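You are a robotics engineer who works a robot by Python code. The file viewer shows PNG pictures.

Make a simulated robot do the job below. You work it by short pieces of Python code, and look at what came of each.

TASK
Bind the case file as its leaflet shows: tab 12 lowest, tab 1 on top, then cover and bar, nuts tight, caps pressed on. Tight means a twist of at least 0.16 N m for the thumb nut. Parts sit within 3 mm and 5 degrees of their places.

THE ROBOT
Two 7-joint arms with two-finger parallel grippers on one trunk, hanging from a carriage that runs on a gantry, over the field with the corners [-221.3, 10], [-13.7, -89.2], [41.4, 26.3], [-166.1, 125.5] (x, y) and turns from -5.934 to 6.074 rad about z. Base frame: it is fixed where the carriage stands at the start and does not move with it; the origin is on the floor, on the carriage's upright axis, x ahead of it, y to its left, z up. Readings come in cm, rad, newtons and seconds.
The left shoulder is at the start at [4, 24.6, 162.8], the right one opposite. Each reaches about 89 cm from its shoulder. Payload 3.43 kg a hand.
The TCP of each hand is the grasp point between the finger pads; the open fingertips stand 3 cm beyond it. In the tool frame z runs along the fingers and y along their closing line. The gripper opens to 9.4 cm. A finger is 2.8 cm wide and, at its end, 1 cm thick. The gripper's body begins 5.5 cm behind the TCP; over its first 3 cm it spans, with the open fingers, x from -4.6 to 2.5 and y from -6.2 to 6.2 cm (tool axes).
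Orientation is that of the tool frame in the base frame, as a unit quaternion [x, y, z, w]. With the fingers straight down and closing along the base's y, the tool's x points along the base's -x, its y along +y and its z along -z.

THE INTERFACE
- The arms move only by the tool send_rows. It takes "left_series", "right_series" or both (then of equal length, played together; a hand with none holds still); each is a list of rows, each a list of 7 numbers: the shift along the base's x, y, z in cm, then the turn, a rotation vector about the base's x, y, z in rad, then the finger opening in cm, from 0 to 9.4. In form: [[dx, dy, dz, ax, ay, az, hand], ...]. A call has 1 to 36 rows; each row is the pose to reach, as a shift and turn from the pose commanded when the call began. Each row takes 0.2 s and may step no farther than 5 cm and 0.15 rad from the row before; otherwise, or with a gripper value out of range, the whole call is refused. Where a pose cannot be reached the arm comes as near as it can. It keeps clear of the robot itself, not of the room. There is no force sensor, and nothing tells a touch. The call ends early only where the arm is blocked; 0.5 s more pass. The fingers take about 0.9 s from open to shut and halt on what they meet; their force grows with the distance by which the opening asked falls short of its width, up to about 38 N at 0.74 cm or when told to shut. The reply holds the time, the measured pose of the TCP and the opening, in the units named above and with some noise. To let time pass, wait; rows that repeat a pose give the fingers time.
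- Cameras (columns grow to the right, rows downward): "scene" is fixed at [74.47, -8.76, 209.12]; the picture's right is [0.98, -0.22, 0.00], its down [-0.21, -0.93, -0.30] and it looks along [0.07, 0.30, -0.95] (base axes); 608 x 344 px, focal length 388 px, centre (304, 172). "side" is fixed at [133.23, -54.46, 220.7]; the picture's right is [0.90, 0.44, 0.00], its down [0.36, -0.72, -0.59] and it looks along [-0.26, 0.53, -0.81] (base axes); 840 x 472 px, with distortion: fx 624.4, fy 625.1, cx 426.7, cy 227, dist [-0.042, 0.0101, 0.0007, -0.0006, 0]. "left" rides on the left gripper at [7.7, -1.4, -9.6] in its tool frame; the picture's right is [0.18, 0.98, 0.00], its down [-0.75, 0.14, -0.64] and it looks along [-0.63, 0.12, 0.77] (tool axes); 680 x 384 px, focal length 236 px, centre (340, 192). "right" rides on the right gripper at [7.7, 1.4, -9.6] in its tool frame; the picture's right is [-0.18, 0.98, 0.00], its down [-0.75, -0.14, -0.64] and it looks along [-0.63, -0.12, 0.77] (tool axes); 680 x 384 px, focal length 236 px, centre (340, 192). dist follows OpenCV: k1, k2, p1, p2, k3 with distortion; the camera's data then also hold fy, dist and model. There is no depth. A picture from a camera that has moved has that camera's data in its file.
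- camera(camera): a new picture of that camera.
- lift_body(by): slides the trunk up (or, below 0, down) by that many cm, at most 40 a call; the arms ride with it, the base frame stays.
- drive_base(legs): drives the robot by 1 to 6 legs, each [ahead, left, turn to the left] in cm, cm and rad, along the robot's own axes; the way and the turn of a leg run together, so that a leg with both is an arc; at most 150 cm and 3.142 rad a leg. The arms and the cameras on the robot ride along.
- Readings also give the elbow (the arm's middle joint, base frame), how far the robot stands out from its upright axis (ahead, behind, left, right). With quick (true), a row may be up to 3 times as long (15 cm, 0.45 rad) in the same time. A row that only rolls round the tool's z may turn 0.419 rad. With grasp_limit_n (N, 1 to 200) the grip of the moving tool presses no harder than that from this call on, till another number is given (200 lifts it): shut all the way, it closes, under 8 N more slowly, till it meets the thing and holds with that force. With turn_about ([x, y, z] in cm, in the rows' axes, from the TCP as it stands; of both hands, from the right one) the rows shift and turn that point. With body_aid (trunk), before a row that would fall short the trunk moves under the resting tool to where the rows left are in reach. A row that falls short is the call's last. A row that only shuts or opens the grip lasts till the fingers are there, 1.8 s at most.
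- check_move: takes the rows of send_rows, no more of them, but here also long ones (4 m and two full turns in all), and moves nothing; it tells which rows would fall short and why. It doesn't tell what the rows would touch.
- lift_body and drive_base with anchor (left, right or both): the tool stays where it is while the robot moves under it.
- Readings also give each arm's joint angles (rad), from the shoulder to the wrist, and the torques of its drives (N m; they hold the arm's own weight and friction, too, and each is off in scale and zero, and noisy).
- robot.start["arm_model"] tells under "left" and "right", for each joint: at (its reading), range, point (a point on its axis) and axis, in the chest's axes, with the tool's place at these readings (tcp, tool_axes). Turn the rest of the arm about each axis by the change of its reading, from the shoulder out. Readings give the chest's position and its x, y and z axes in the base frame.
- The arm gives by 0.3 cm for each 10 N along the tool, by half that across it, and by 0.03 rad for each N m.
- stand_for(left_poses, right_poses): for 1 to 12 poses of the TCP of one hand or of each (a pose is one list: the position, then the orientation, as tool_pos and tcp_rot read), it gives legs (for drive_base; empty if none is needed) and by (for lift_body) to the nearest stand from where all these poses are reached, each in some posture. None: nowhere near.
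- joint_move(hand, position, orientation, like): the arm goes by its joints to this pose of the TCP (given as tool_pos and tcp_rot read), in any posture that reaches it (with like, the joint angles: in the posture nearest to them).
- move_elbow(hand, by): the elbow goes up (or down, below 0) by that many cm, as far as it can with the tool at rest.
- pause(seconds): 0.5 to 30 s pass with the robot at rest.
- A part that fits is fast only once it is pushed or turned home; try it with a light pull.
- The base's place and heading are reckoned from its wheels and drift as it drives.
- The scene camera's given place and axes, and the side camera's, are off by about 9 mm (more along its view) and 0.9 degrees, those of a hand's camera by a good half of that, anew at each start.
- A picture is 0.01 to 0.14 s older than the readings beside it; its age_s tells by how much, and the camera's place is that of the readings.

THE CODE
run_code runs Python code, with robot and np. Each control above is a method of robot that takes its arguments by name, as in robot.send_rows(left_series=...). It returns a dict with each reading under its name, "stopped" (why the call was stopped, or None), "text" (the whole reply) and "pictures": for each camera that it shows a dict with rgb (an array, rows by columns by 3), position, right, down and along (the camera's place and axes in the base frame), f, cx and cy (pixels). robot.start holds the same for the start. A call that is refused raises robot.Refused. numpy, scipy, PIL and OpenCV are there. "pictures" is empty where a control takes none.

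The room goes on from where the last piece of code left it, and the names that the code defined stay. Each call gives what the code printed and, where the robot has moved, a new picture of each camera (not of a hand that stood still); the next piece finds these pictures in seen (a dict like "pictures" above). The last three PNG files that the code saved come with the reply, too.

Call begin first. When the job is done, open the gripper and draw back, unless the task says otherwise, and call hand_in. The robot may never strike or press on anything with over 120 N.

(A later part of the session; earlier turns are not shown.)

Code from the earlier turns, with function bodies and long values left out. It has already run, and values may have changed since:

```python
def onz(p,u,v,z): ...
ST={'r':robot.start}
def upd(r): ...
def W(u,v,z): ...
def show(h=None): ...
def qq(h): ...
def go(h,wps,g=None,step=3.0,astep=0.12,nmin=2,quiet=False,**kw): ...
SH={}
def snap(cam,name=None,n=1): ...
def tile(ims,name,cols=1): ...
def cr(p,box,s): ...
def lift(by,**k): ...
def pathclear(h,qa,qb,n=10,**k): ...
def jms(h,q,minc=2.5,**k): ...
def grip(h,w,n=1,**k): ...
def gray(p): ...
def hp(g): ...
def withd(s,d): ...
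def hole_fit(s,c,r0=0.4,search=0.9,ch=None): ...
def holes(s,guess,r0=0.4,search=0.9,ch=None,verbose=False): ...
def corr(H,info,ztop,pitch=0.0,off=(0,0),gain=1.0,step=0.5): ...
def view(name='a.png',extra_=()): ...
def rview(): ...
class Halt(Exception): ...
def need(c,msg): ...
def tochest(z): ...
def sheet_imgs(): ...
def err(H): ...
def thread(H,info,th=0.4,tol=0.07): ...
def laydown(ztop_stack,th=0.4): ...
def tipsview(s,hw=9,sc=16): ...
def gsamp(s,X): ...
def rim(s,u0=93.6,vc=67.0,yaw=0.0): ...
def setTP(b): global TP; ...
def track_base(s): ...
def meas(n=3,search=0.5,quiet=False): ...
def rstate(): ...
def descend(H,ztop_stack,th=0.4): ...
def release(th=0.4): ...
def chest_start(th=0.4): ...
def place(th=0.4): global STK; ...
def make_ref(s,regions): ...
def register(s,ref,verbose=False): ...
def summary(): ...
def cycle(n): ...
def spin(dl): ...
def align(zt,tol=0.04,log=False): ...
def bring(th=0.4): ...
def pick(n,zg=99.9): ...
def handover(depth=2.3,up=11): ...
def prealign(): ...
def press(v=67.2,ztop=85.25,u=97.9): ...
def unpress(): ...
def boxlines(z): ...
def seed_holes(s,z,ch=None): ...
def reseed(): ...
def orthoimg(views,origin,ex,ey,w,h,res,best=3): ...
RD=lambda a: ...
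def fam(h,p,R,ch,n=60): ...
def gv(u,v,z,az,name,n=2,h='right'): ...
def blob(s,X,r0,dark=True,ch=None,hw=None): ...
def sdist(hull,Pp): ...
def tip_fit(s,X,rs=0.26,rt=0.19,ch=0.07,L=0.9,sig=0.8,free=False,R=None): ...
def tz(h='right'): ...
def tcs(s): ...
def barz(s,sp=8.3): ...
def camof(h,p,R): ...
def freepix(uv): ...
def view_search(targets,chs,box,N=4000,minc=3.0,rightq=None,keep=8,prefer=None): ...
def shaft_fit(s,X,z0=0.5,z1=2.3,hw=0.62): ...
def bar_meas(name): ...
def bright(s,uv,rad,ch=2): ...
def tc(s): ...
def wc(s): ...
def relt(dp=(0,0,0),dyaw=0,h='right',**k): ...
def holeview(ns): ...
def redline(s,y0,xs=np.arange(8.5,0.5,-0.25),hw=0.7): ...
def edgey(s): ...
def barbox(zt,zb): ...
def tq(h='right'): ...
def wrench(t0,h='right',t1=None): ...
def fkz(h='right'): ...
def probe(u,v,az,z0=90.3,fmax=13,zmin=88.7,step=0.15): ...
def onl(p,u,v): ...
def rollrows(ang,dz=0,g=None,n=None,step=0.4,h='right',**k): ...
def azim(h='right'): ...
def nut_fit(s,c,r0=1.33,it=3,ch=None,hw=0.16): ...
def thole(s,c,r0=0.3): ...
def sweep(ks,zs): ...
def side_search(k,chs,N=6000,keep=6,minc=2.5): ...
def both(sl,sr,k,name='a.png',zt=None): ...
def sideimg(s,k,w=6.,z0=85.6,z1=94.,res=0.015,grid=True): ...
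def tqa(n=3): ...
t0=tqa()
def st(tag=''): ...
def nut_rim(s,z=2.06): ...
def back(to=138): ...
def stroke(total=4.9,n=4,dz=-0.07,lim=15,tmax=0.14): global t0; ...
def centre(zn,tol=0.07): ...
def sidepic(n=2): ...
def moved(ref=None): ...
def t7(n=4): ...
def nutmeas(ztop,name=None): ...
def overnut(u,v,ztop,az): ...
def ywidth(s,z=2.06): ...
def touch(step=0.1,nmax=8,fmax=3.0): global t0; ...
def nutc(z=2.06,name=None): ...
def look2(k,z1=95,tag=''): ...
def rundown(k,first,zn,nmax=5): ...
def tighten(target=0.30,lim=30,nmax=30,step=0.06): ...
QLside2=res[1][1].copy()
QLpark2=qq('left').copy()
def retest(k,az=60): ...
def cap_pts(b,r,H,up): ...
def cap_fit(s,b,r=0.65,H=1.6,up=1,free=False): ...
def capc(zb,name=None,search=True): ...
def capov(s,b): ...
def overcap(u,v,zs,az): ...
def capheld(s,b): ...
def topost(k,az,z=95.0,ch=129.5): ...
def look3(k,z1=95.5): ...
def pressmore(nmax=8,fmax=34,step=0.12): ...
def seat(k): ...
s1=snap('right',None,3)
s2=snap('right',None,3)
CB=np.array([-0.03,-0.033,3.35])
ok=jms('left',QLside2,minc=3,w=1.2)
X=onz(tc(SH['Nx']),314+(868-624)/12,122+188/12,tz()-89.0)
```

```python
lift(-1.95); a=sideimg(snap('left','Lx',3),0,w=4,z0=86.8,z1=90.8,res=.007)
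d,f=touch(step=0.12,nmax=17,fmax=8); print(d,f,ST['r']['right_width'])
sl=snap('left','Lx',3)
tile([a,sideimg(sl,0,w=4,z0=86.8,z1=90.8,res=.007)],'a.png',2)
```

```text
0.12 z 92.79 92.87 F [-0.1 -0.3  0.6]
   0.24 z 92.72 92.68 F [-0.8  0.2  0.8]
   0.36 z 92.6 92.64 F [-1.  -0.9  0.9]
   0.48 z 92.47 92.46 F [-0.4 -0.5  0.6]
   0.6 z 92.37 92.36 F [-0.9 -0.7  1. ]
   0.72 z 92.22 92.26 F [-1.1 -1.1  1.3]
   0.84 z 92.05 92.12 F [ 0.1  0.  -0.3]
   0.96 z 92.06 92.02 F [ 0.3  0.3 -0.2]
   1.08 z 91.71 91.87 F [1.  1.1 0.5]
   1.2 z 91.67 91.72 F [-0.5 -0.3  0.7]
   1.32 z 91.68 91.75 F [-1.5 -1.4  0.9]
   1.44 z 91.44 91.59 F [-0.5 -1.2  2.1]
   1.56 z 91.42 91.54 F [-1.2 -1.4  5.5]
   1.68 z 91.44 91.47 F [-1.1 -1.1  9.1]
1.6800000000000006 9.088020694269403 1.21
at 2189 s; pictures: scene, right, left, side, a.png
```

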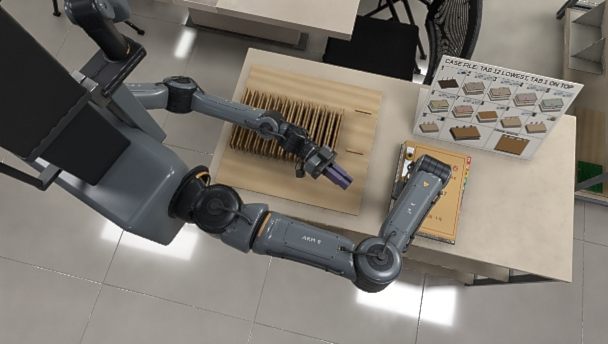

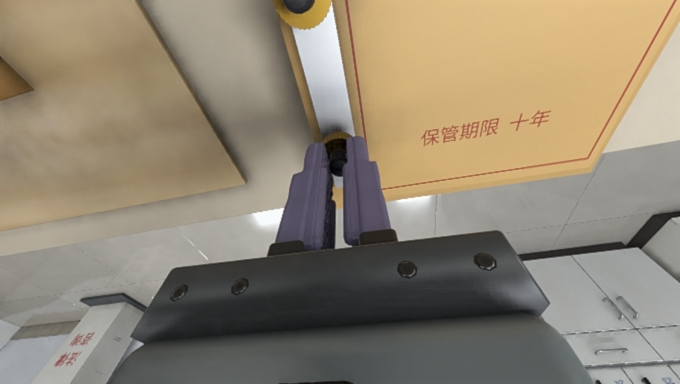

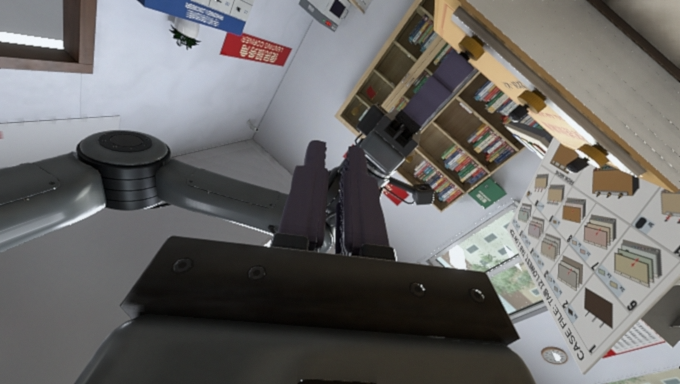

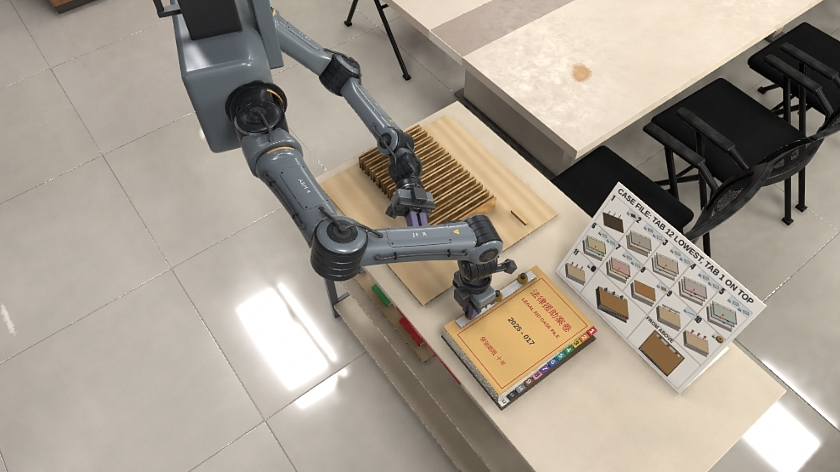

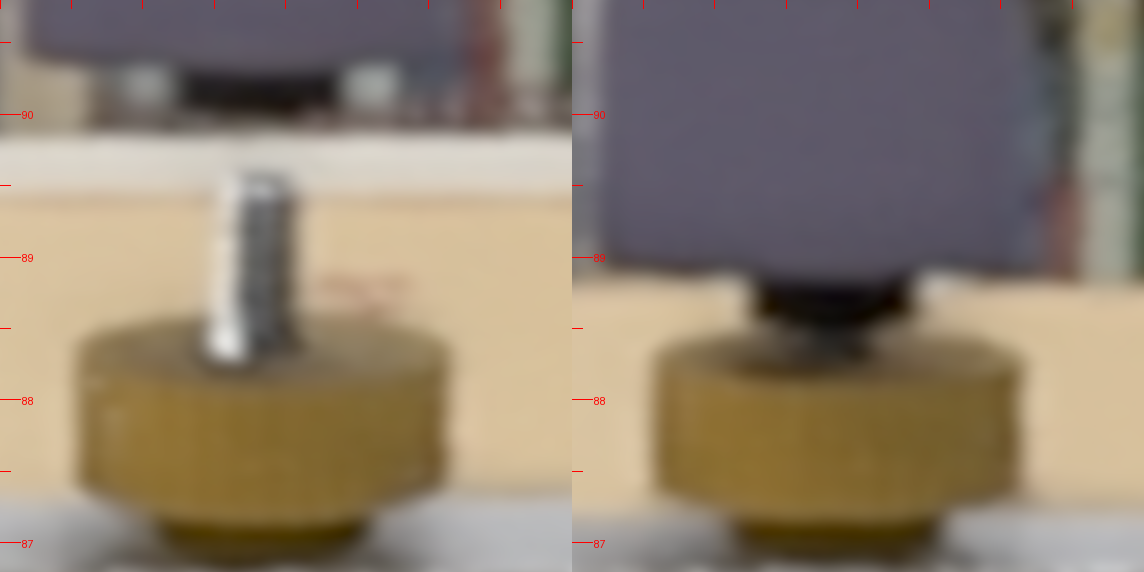

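```python
grip('right',0,grasp_limit_n=38); d2=pressmore(nmax=8,fmax=29,step=0.15); ims=[]
F,M=wrench(t0); lift((F[2]-8)/28)
for i in range(8):
    t1=tqa(2); F,M=wrench(t0,t1=t1); print('z',round(tz(),2),round(fkz(),2),'F',F.round(1))
    if i==0 or F[2]<-4: ims.append(sideimg(snap('left',None,3),0,w=3.6,z0=86.8,z1=90,res=.008))
    if F[2]<-4: break
    lift(0.1)
print('held',F[2]<-4)
lift(-1.0); F,M=wrench(t0); print('z',round(tz(),2),round(fkz(),2),'F',F.round(1))
lift(0.7); F,M=wrench(t0); print('z',round(tz(),2),round(fkz(),2),'F',F.round(1))
grip('right',3.2); lift(4.6)
sl=snap('left','Lcap0',3); sr=snap('right',None,3)
tile(ims,'b.png',2)
tile([sideimg(sl,k,w=5,z0=86,z1=91,res=.009) for k in (2,1,0)],'a.png',3); print(moved())
```

```text
0.15 z 91.44 91.5 F [-0.6 -1.3 10.9] 1.2
   0.3 z 91.44 91.61 F [-2.1 -3.1 16.3] 1.2
   0.45 z 91.44 91.63 F [-2.9 -3.5 19.2] 1.2
   0.6 z 91.43 91.49 F [-5.  -5.5 27. ] 1.2
   0.75 z 91.51 91.48 F [-5.3 -6.3 29.6] 1.2
z 91.52 91.57 F [-0.3 -1.4  7.6]
z 91.55 91.51 F [-0.2 -0.9  6.1]
z 91.54 91.56 F [-1.1 -0.7  3.3]
z 91.54 91.54 F [ 0.  -0.1 -0.2]
z 91.54 91.55 F [ 0.7  0.7 -3.5]
z 91.54 91.54 F [ 1.5  1.1 -7. ]
held True
z 91.54 91.56 F [-6.1 -5.8 23.4]
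z 91.54 91.53 F [-0.8 -1.   3.7]
[[-0.07, 0.06, 0.97], [-0.07, 0.08, 0.97], [-0.08, 0.07, 0.98]]
at 2209 s; pictures: scene, right, left, side, b.png, a.png
```

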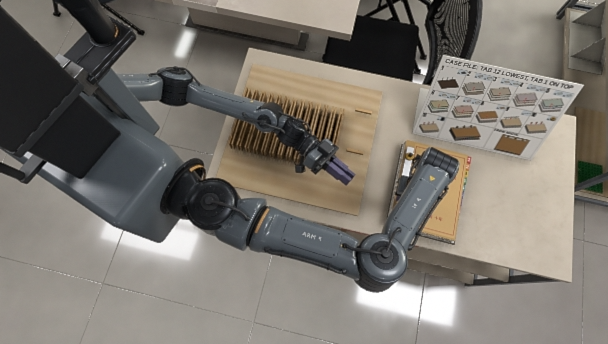

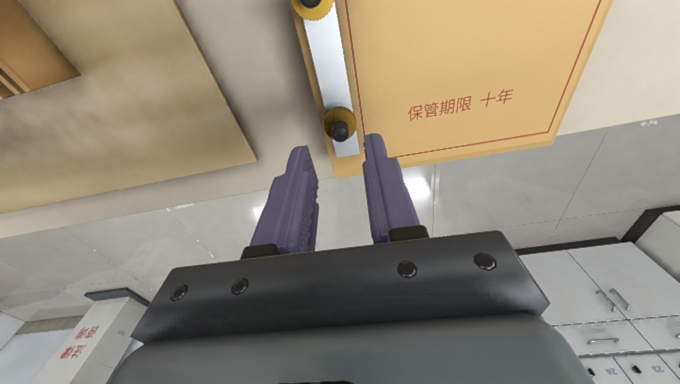

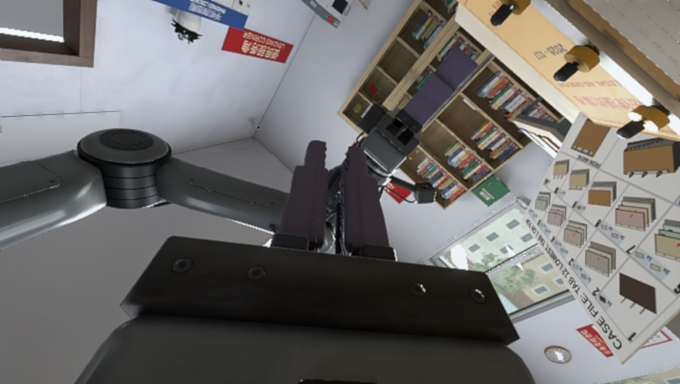

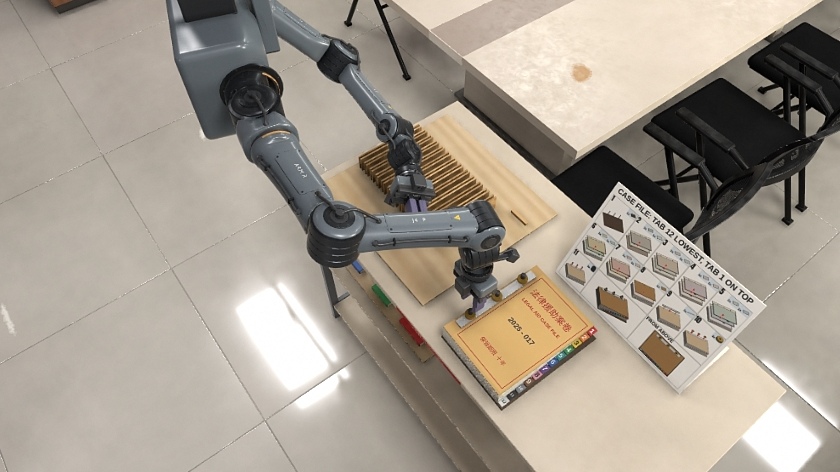

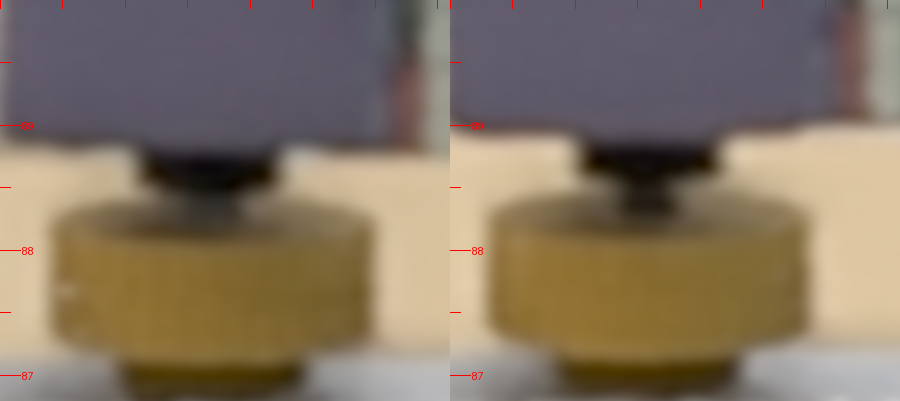

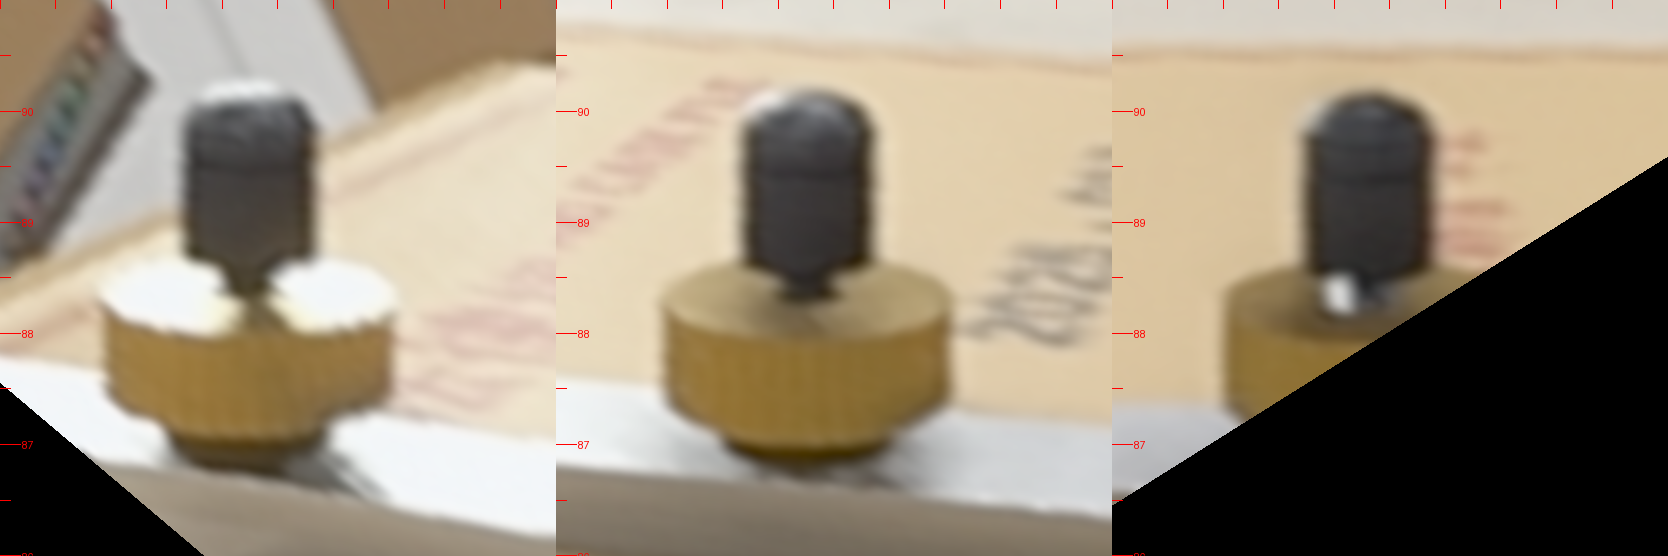

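```python
ok=jms('left',QLpark2,minc=3,w=1.2); need(ok,'left')
grip('right',0,grasp_limit_n=200)
for k,(u,v) in enumerate([(95.17,59.2),(95.36,67.42),(95.53,75.72)]):
    r=go('right',(W(u,v,95.0),RD(88)),step=2.5); need(ST['ok'],'m')
    lift(93.0-tz()); print('post',k); d,f=touch(step=0.2,nmax=10,fmax=24); lift(95.0-tz()+f/28)
print(moved())
```

```text
post 0
   0.2 z 92.72 92.82 F [-1.4 -1.4  2. ]
   0.4 z 92.64 92.69 F [-1.3 -1.2  2.4]
   0.6 z 92.64 92.59 F [-3.1 -2.   8.2]
   0.8 z 92.63 92.6 F [-3.9 -3.  12.7]
   1.0 z 92.63 92.61 F [-3.  -2.8 16.8]
   1.2 z 92.62 92.6 F [-4.1 -3.7 22.5]
   1.4 z 92.62 92.59 F [-5.9 -4.8 28.9]
post 1
   0.2 z 92.83 92.85 F [-0.7 -0.4  0.8]
   0.4 z 92.53 92.54 F [-1.9 -1.4  4.2]
   0.6 z 92.52 92.56 F [-2.4 -1.8  5.9]
   0.8 z 92.52 92.6 F [-3.4 -3.  12. ]
   1.0 z 92.51 92.6 F [-2.7 -2.9 14.8]
   1.2 z 92.55 92.52 F [-3.8 -3.3 21. ]
   1.4 z 92.55 92.55 F [-5.4 -6.  26.2]
post 2
   0.2 z 92.77 92.78 F [-0.7 -0.4  1. ]
   0.4 z 92.58 92.64 F [-0.9 -0.6  1.3]
   0.6 z 92.57 92.54 F [-1.1 -0.3  4.2]
   0.8 z 92.57 92.65 F [-3.5 -3.2 11.5]
   1.0 z 92.56 92.65 F [-5.1 -4.4 14.3]
   1.2 z 92.58 92.58 F [-4.4 -4.6 18. ]
   1.4 z 92.58 92.57 F [-6.7 -7.3 25.3]
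[[-0.04, 0.1, 0.97], [-0.04, 0.12, 0.97], [-0.05, 0.1, 0.98]]
at 2240 s; pictures: scene, right, left, side
```

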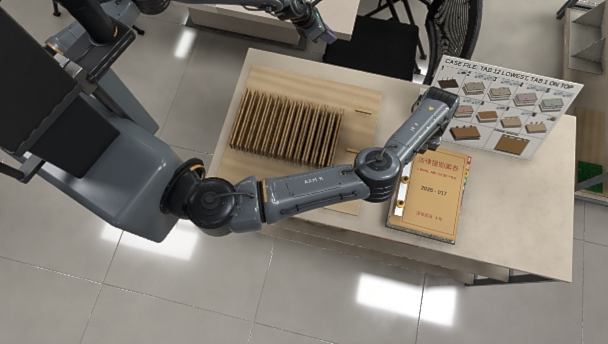

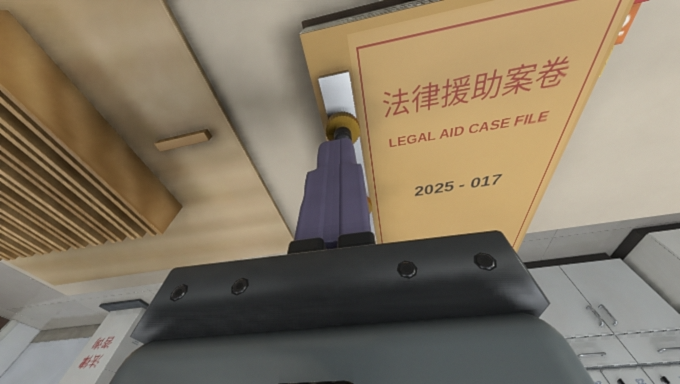

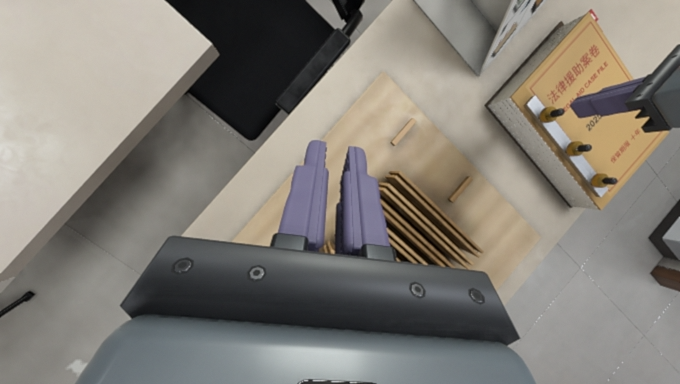

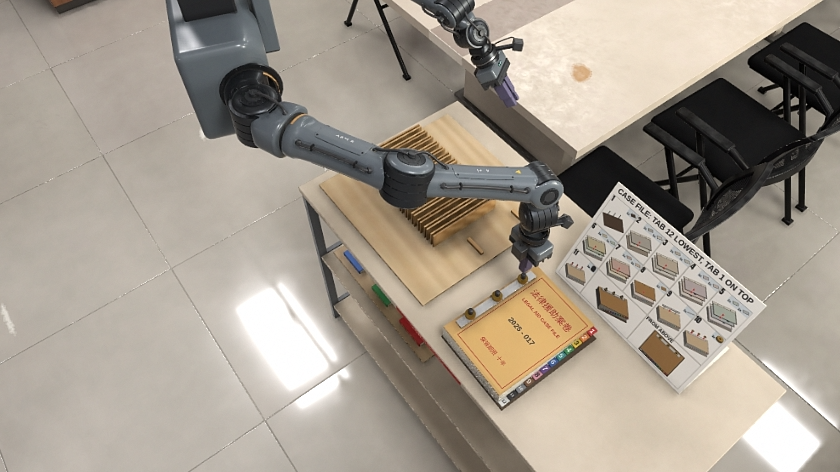

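```python
lift(6); grip('right',9.0); grip('left',9.0)
rollrows(np.radians(-90-azim()))
r=go('right',(W(100,55,103),RD(-90)),step=2.5); need(ST['ok'],'m'); sA=snap('right','F0',3)
r=go('right',[(W(88,52,108),RD(-90))],step=2.5); need(ST['ok'],'m')
lift(14)
r=go('right',[(W(78,42,120),RD(-90))],step=2.5)
show('right'); show('left')
upd(robot.pause(seconds=3))
im=sidepic(4).clip(0,255).astype(np.uint8)
cr(im,(425,245,615,425),6).save('a.png'); cr(sA,(0,0,680,384),2).save('b.png')
sl=snap('left','F1',3); print(moved())
```

```text
right p [ 78.219  41.906 120.12 ] z [ 0.003  0.001 -1.   ] y [-1.     0.001 -0.003] w 9.04 q [1.152, 2.053, -1.56, 2.37, -1.178, -0.124, 1.538] elb [ 76.199  15.826 157.85 ]
chest z 152.68 t 2254.6
left p [ 61.005  98.598 130.41 ] z [ 0.513  0.284 -0.81 ] y [ 0.54  -0.841  0.047] w 8.95 q [1.686, -0.103, -1.824, 0.974, -0.833, 0.002, -1.073] elb [ 20.625  82.33  155.71 ]
chest z 152.68 t 2254.6
[[-0.04, 0.1, 0.97], [-0.04, 0.12, 0.97], [-0.05, 0.1, 0.98]]
at 2258 s; pictures: scene, right, left, side, a.png, b.png
```

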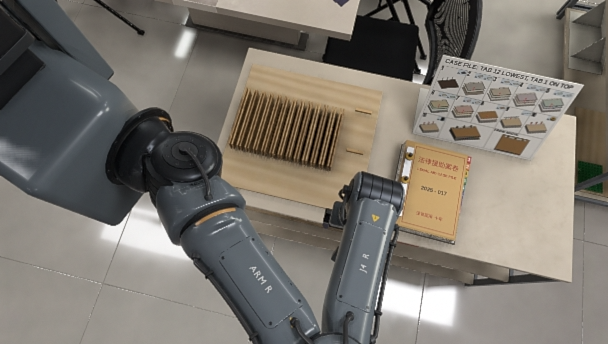

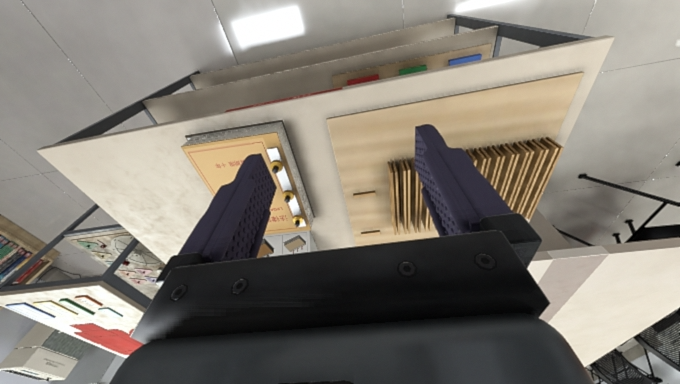

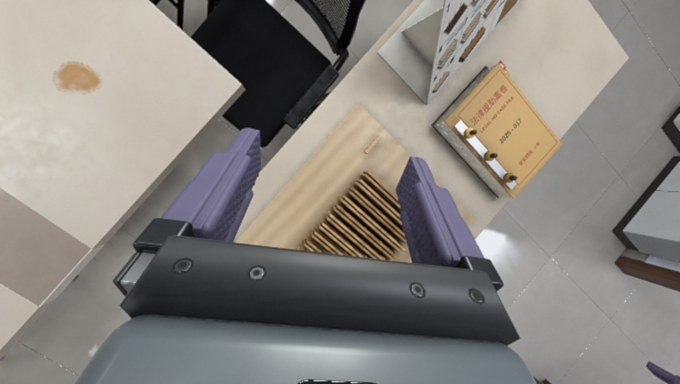

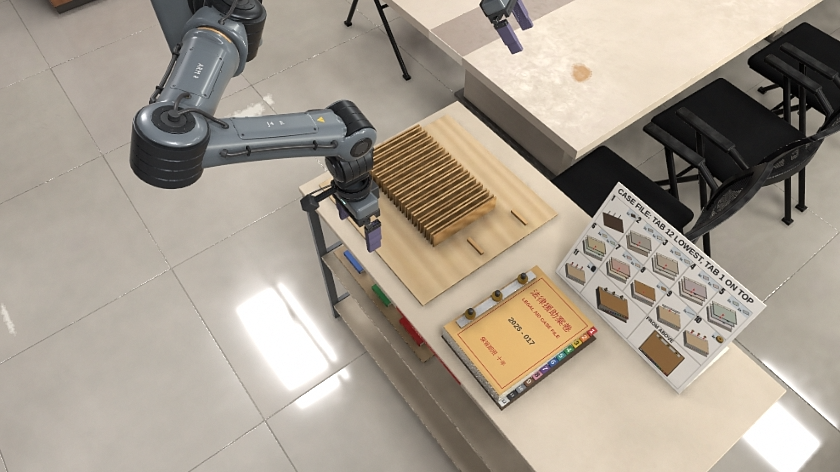

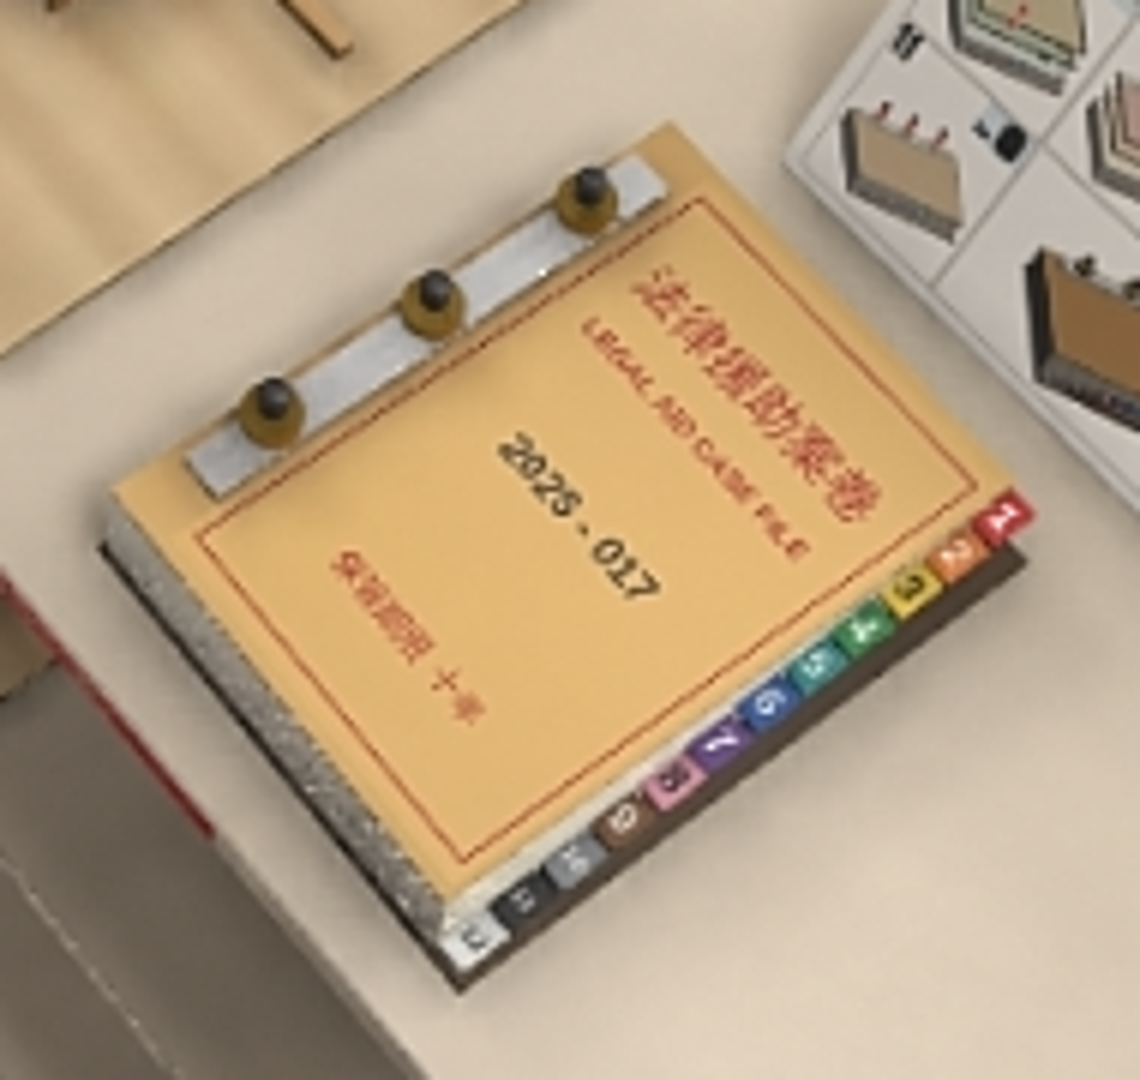

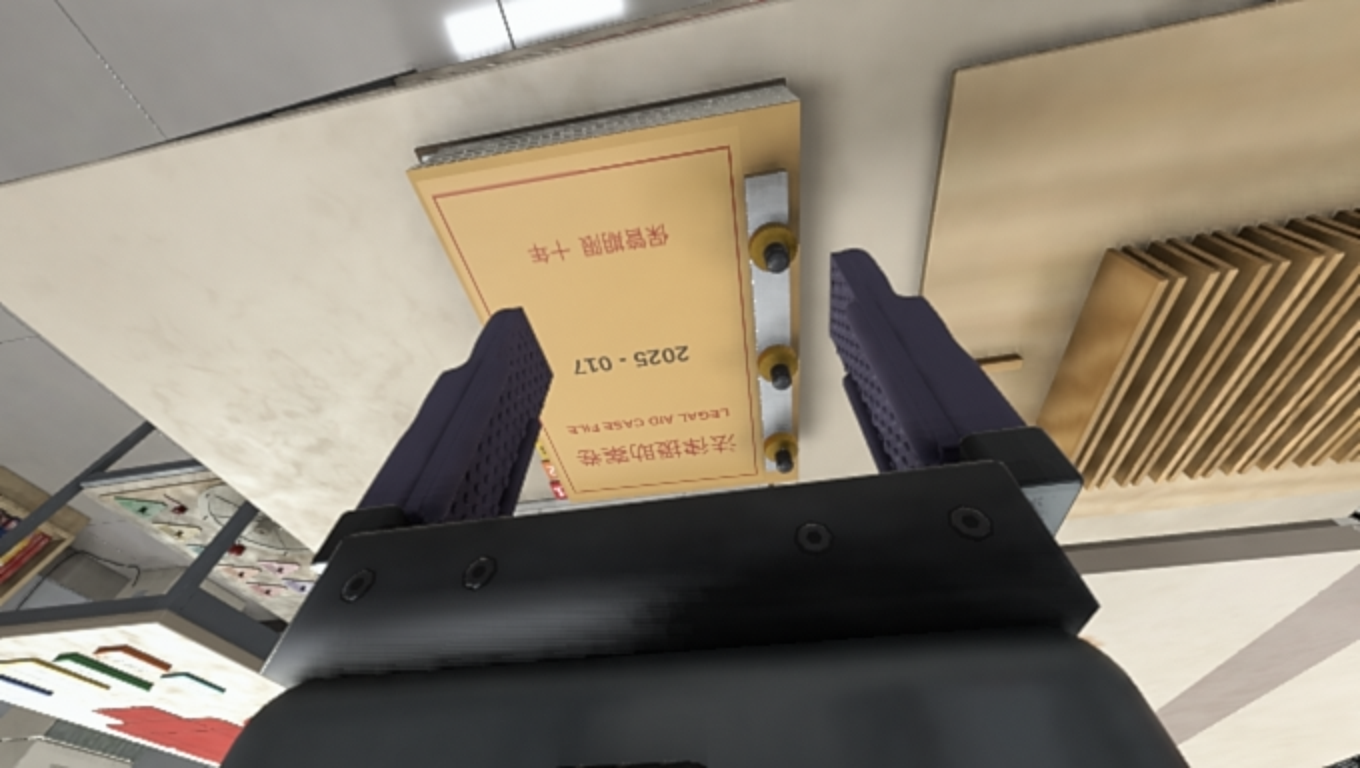

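Request:
hand_in()

```text
Handed in.
```

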